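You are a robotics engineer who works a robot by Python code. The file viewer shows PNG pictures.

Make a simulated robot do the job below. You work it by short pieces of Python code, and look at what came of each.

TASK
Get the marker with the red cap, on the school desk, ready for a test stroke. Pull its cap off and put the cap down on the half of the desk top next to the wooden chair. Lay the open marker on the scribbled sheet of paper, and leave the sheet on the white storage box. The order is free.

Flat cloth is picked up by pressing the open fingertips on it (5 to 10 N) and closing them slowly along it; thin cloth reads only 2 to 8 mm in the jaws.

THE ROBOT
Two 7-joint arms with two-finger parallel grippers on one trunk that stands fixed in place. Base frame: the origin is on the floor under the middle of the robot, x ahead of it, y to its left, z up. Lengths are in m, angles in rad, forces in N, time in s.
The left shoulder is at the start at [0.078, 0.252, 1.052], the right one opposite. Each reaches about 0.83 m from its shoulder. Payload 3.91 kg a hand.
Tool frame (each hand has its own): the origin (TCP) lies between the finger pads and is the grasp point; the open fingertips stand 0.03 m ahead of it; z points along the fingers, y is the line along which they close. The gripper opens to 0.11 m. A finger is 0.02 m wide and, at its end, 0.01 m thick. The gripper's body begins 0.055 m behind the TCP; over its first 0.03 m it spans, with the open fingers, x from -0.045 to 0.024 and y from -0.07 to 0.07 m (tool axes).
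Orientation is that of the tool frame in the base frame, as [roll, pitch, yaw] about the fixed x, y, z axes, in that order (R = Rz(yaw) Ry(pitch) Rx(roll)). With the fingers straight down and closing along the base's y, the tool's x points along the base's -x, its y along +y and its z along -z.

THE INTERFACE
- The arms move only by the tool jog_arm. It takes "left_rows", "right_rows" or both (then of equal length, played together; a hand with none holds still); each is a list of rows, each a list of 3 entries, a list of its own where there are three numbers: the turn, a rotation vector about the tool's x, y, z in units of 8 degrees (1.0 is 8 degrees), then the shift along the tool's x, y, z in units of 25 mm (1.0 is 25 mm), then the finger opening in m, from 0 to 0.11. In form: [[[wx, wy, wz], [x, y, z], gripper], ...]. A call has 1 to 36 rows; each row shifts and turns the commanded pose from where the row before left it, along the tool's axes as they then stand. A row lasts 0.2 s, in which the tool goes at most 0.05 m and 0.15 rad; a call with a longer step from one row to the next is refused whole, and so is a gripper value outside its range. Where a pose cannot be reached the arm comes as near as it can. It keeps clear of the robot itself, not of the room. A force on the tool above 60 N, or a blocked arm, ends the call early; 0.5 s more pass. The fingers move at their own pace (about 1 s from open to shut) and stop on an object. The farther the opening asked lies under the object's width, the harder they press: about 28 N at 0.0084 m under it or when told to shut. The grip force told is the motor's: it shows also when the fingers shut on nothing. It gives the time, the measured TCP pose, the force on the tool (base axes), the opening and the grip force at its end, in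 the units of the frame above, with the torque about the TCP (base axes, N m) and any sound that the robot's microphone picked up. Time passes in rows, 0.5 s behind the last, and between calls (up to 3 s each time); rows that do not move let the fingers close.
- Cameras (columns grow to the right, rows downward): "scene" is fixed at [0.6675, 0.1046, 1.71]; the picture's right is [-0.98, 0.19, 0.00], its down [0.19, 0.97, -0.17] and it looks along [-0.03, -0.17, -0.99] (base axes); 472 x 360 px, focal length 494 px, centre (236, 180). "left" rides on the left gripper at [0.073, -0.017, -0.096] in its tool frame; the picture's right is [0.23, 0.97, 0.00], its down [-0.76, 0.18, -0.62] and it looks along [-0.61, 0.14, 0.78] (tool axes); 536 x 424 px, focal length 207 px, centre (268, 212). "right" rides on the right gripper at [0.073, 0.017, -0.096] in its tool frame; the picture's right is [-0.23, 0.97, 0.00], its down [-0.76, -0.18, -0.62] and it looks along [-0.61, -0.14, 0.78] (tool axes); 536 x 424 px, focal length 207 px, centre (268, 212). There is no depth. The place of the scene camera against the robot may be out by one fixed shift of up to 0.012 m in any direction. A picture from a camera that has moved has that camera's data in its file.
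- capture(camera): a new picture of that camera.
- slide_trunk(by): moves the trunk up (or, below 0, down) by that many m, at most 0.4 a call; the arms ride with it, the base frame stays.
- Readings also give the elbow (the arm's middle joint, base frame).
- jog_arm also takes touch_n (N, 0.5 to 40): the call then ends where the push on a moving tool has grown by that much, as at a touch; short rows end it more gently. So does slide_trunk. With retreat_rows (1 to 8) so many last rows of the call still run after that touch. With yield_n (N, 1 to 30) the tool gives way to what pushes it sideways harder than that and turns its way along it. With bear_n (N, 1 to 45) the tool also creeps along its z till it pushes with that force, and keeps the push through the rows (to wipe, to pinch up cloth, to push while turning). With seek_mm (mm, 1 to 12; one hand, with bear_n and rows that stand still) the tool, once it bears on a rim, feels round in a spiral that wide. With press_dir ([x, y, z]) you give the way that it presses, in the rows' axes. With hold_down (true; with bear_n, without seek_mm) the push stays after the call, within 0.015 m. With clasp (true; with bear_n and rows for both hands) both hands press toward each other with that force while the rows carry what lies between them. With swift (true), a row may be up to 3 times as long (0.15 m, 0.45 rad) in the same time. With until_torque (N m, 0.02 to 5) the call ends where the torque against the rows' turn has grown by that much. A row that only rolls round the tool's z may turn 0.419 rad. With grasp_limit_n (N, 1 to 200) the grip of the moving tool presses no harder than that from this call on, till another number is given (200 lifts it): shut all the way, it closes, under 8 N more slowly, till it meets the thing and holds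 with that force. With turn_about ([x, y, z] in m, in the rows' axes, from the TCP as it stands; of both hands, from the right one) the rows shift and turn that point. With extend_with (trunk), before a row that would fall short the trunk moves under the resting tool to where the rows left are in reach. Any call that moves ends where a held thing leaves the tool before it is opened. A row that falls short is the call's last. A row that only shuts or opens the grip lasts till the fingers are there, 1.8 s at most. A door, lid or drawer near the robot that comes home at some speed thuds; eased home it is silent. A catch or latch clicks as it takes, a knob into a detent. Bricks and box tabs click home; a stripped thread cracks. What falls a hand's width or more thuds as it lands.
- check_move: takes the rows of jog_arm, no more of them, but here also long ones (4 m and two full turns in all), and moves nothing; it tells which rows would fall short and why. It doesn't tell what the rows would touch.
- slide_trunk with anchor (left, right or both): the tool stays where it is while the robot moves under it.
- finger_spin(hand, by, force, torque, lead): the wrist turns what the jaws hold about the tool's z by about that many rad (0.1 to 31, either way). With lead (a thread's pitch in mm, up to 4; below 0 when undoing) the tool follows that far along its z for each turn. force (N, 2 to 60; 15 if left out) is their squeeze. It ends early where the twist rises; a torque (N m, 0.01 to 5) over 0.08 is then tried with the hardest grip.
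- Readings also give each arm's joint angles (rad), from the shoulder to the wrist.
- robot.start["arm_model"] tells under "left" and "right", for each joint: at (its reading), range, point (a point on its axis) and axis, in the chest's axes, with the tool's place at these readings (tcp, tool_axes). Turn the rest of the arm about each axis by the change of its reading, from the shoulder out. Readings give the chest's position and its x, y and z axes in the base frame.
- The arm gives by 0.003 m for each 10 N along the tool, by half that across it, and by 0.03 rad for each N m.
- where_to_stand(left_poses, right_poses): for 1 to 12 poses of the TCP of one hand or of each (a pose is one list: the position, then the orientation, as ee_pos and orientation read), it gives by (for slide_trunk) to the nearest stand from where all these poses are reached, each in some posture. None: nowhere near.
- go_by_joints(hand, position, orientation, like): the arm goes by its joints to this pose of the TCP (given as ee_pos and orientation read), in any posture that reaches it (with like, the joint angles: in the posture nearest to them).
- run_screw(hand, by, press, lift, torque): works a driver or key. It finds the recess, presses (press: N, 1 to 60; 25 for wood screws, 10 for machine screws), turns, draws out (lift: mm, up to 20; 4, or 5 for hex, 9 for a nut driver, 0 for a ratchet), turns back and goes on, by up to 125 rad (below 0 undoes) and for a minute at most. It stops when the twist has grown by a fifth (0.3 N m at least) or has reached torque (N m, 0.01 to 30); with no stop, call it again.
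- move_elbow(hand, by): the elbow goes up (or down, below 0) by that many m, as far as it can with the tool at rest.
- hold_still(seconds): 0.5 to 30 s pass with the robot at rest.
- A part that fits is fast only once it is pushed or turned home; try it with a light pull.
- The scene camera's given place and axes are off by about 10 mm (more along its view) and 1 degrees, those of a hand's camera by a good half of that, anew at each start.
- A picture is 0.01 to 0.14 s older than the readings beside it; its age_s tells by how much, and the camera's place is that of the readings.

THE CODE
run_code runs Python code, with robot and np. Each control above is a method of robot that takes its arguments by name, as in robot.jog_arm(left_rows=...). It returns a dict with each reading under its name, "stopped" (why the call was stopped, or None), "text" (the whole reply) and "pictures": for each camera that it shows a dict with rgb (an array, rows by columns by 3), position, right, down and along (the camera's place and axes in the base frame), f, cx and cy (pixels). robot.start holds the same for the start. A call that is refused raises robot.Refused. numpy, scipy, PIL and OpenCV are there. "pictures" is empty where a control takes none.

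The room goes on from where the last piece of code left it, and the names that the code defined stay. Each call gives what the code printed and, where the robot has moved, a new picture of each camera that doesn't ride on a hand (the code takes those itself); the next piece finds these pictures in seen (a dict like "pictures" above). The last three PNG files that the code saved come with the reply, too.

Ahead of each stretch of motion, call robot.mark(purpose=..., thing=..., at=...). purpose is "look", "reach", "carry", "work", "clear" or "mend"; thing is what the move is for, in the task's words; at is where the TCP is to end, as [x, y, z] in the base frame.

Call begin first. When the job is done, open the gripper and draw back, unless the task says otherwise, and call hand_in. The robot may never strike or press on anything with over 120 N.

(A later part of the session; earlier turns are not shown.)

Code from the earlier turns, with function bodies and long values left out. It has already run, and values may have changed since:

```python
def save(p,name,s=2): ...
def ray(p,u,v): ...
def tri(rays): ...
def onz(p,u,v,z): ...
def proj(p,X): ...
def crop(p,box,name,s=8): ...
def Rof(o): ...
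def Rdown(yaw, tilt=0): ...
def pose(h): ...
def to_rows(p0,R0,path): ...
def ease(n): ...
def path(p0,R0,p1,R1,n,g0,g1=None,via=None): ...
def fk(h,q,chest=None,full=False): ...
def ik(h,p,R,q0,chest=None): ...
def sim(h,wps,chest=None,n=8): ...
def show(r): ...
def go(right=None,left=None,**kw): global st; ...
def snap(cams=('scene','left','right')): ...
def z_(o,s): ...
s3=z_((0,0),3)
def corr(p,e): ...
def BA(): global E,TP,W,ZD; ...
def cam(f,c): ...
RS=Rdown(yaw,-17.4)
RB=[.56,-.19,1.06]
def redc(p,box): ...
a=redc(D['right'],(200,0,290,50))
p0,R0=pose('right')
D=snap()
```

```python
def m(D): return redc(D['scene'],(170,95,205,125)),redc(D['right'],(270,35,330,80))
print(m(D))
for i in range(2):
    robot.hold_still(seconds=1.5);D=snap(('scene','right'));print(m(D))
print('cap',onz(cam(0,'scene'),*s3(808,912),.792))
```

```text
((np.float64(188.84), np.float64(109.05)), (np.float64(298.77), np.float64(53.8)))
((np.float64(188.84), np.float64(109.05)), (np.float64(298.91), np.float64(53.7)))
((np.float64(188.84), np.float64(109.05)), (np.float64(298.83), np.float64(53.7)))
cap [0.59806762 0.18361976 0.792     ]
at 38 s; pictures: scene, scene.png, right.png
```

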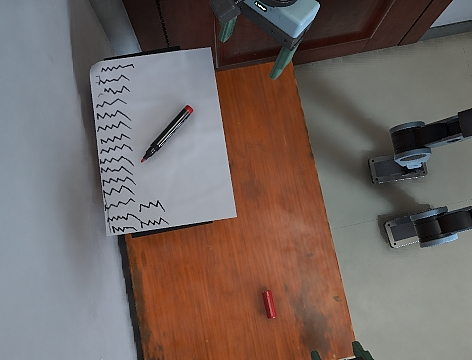

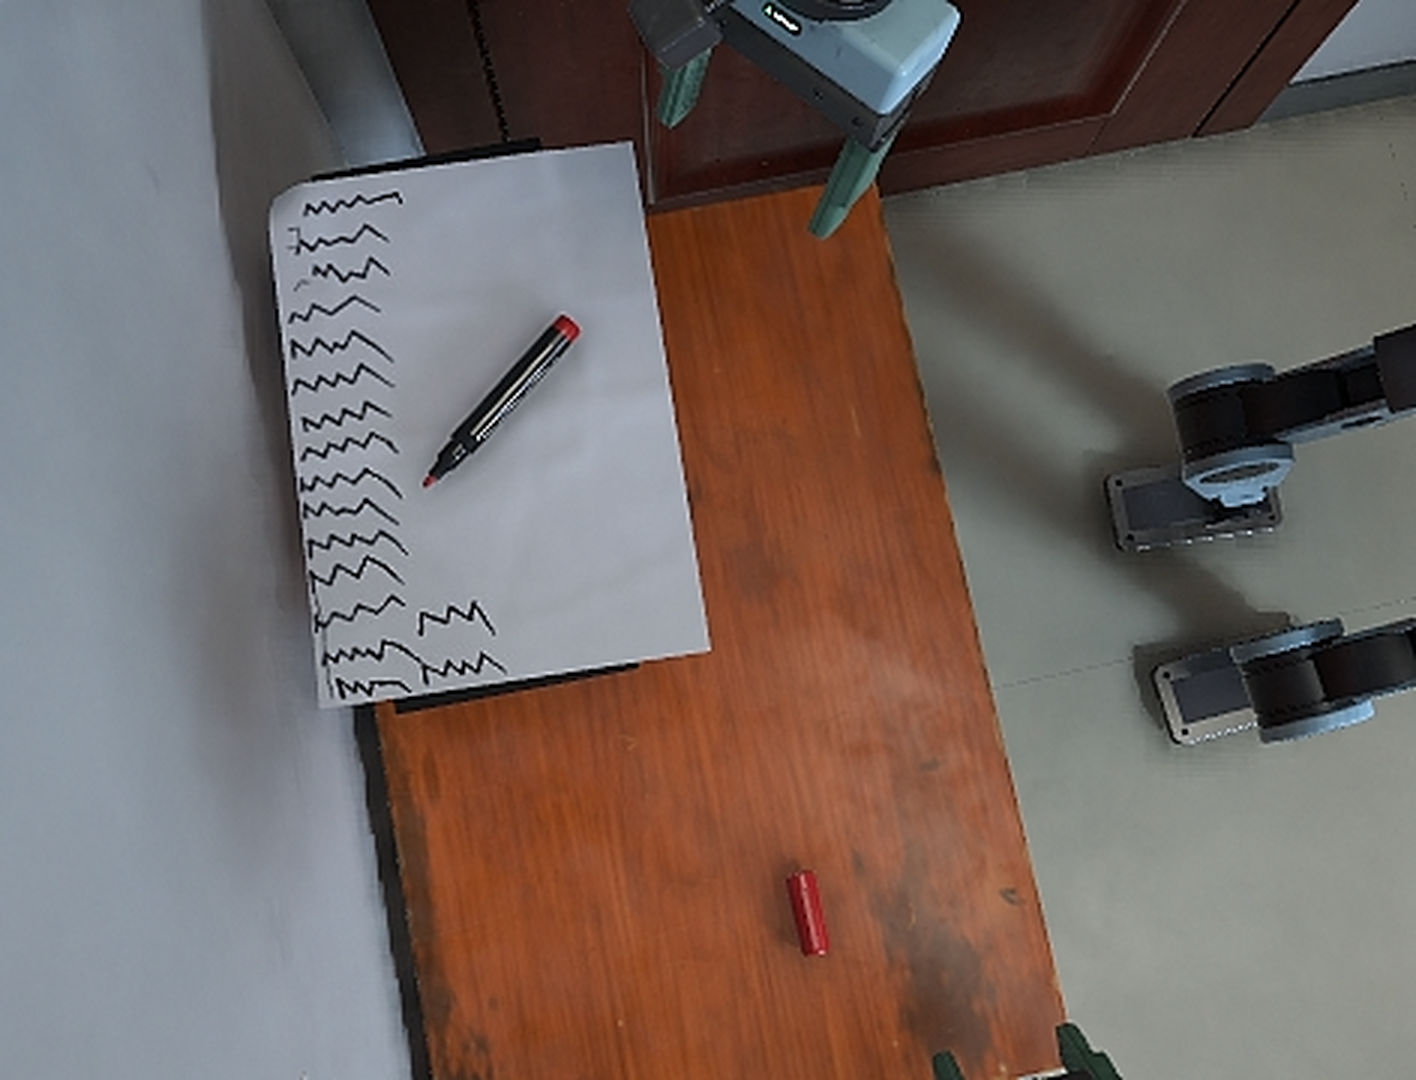

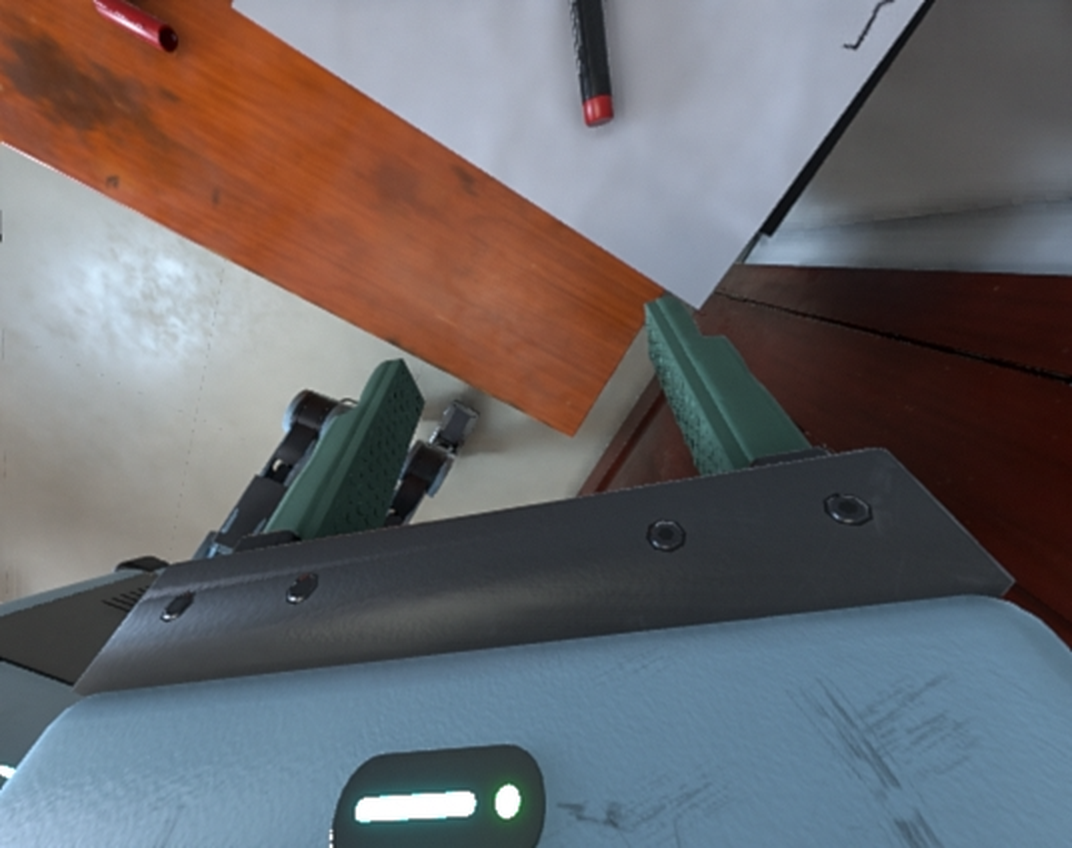

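Request:
hand_in()

```text
Handed in.
```

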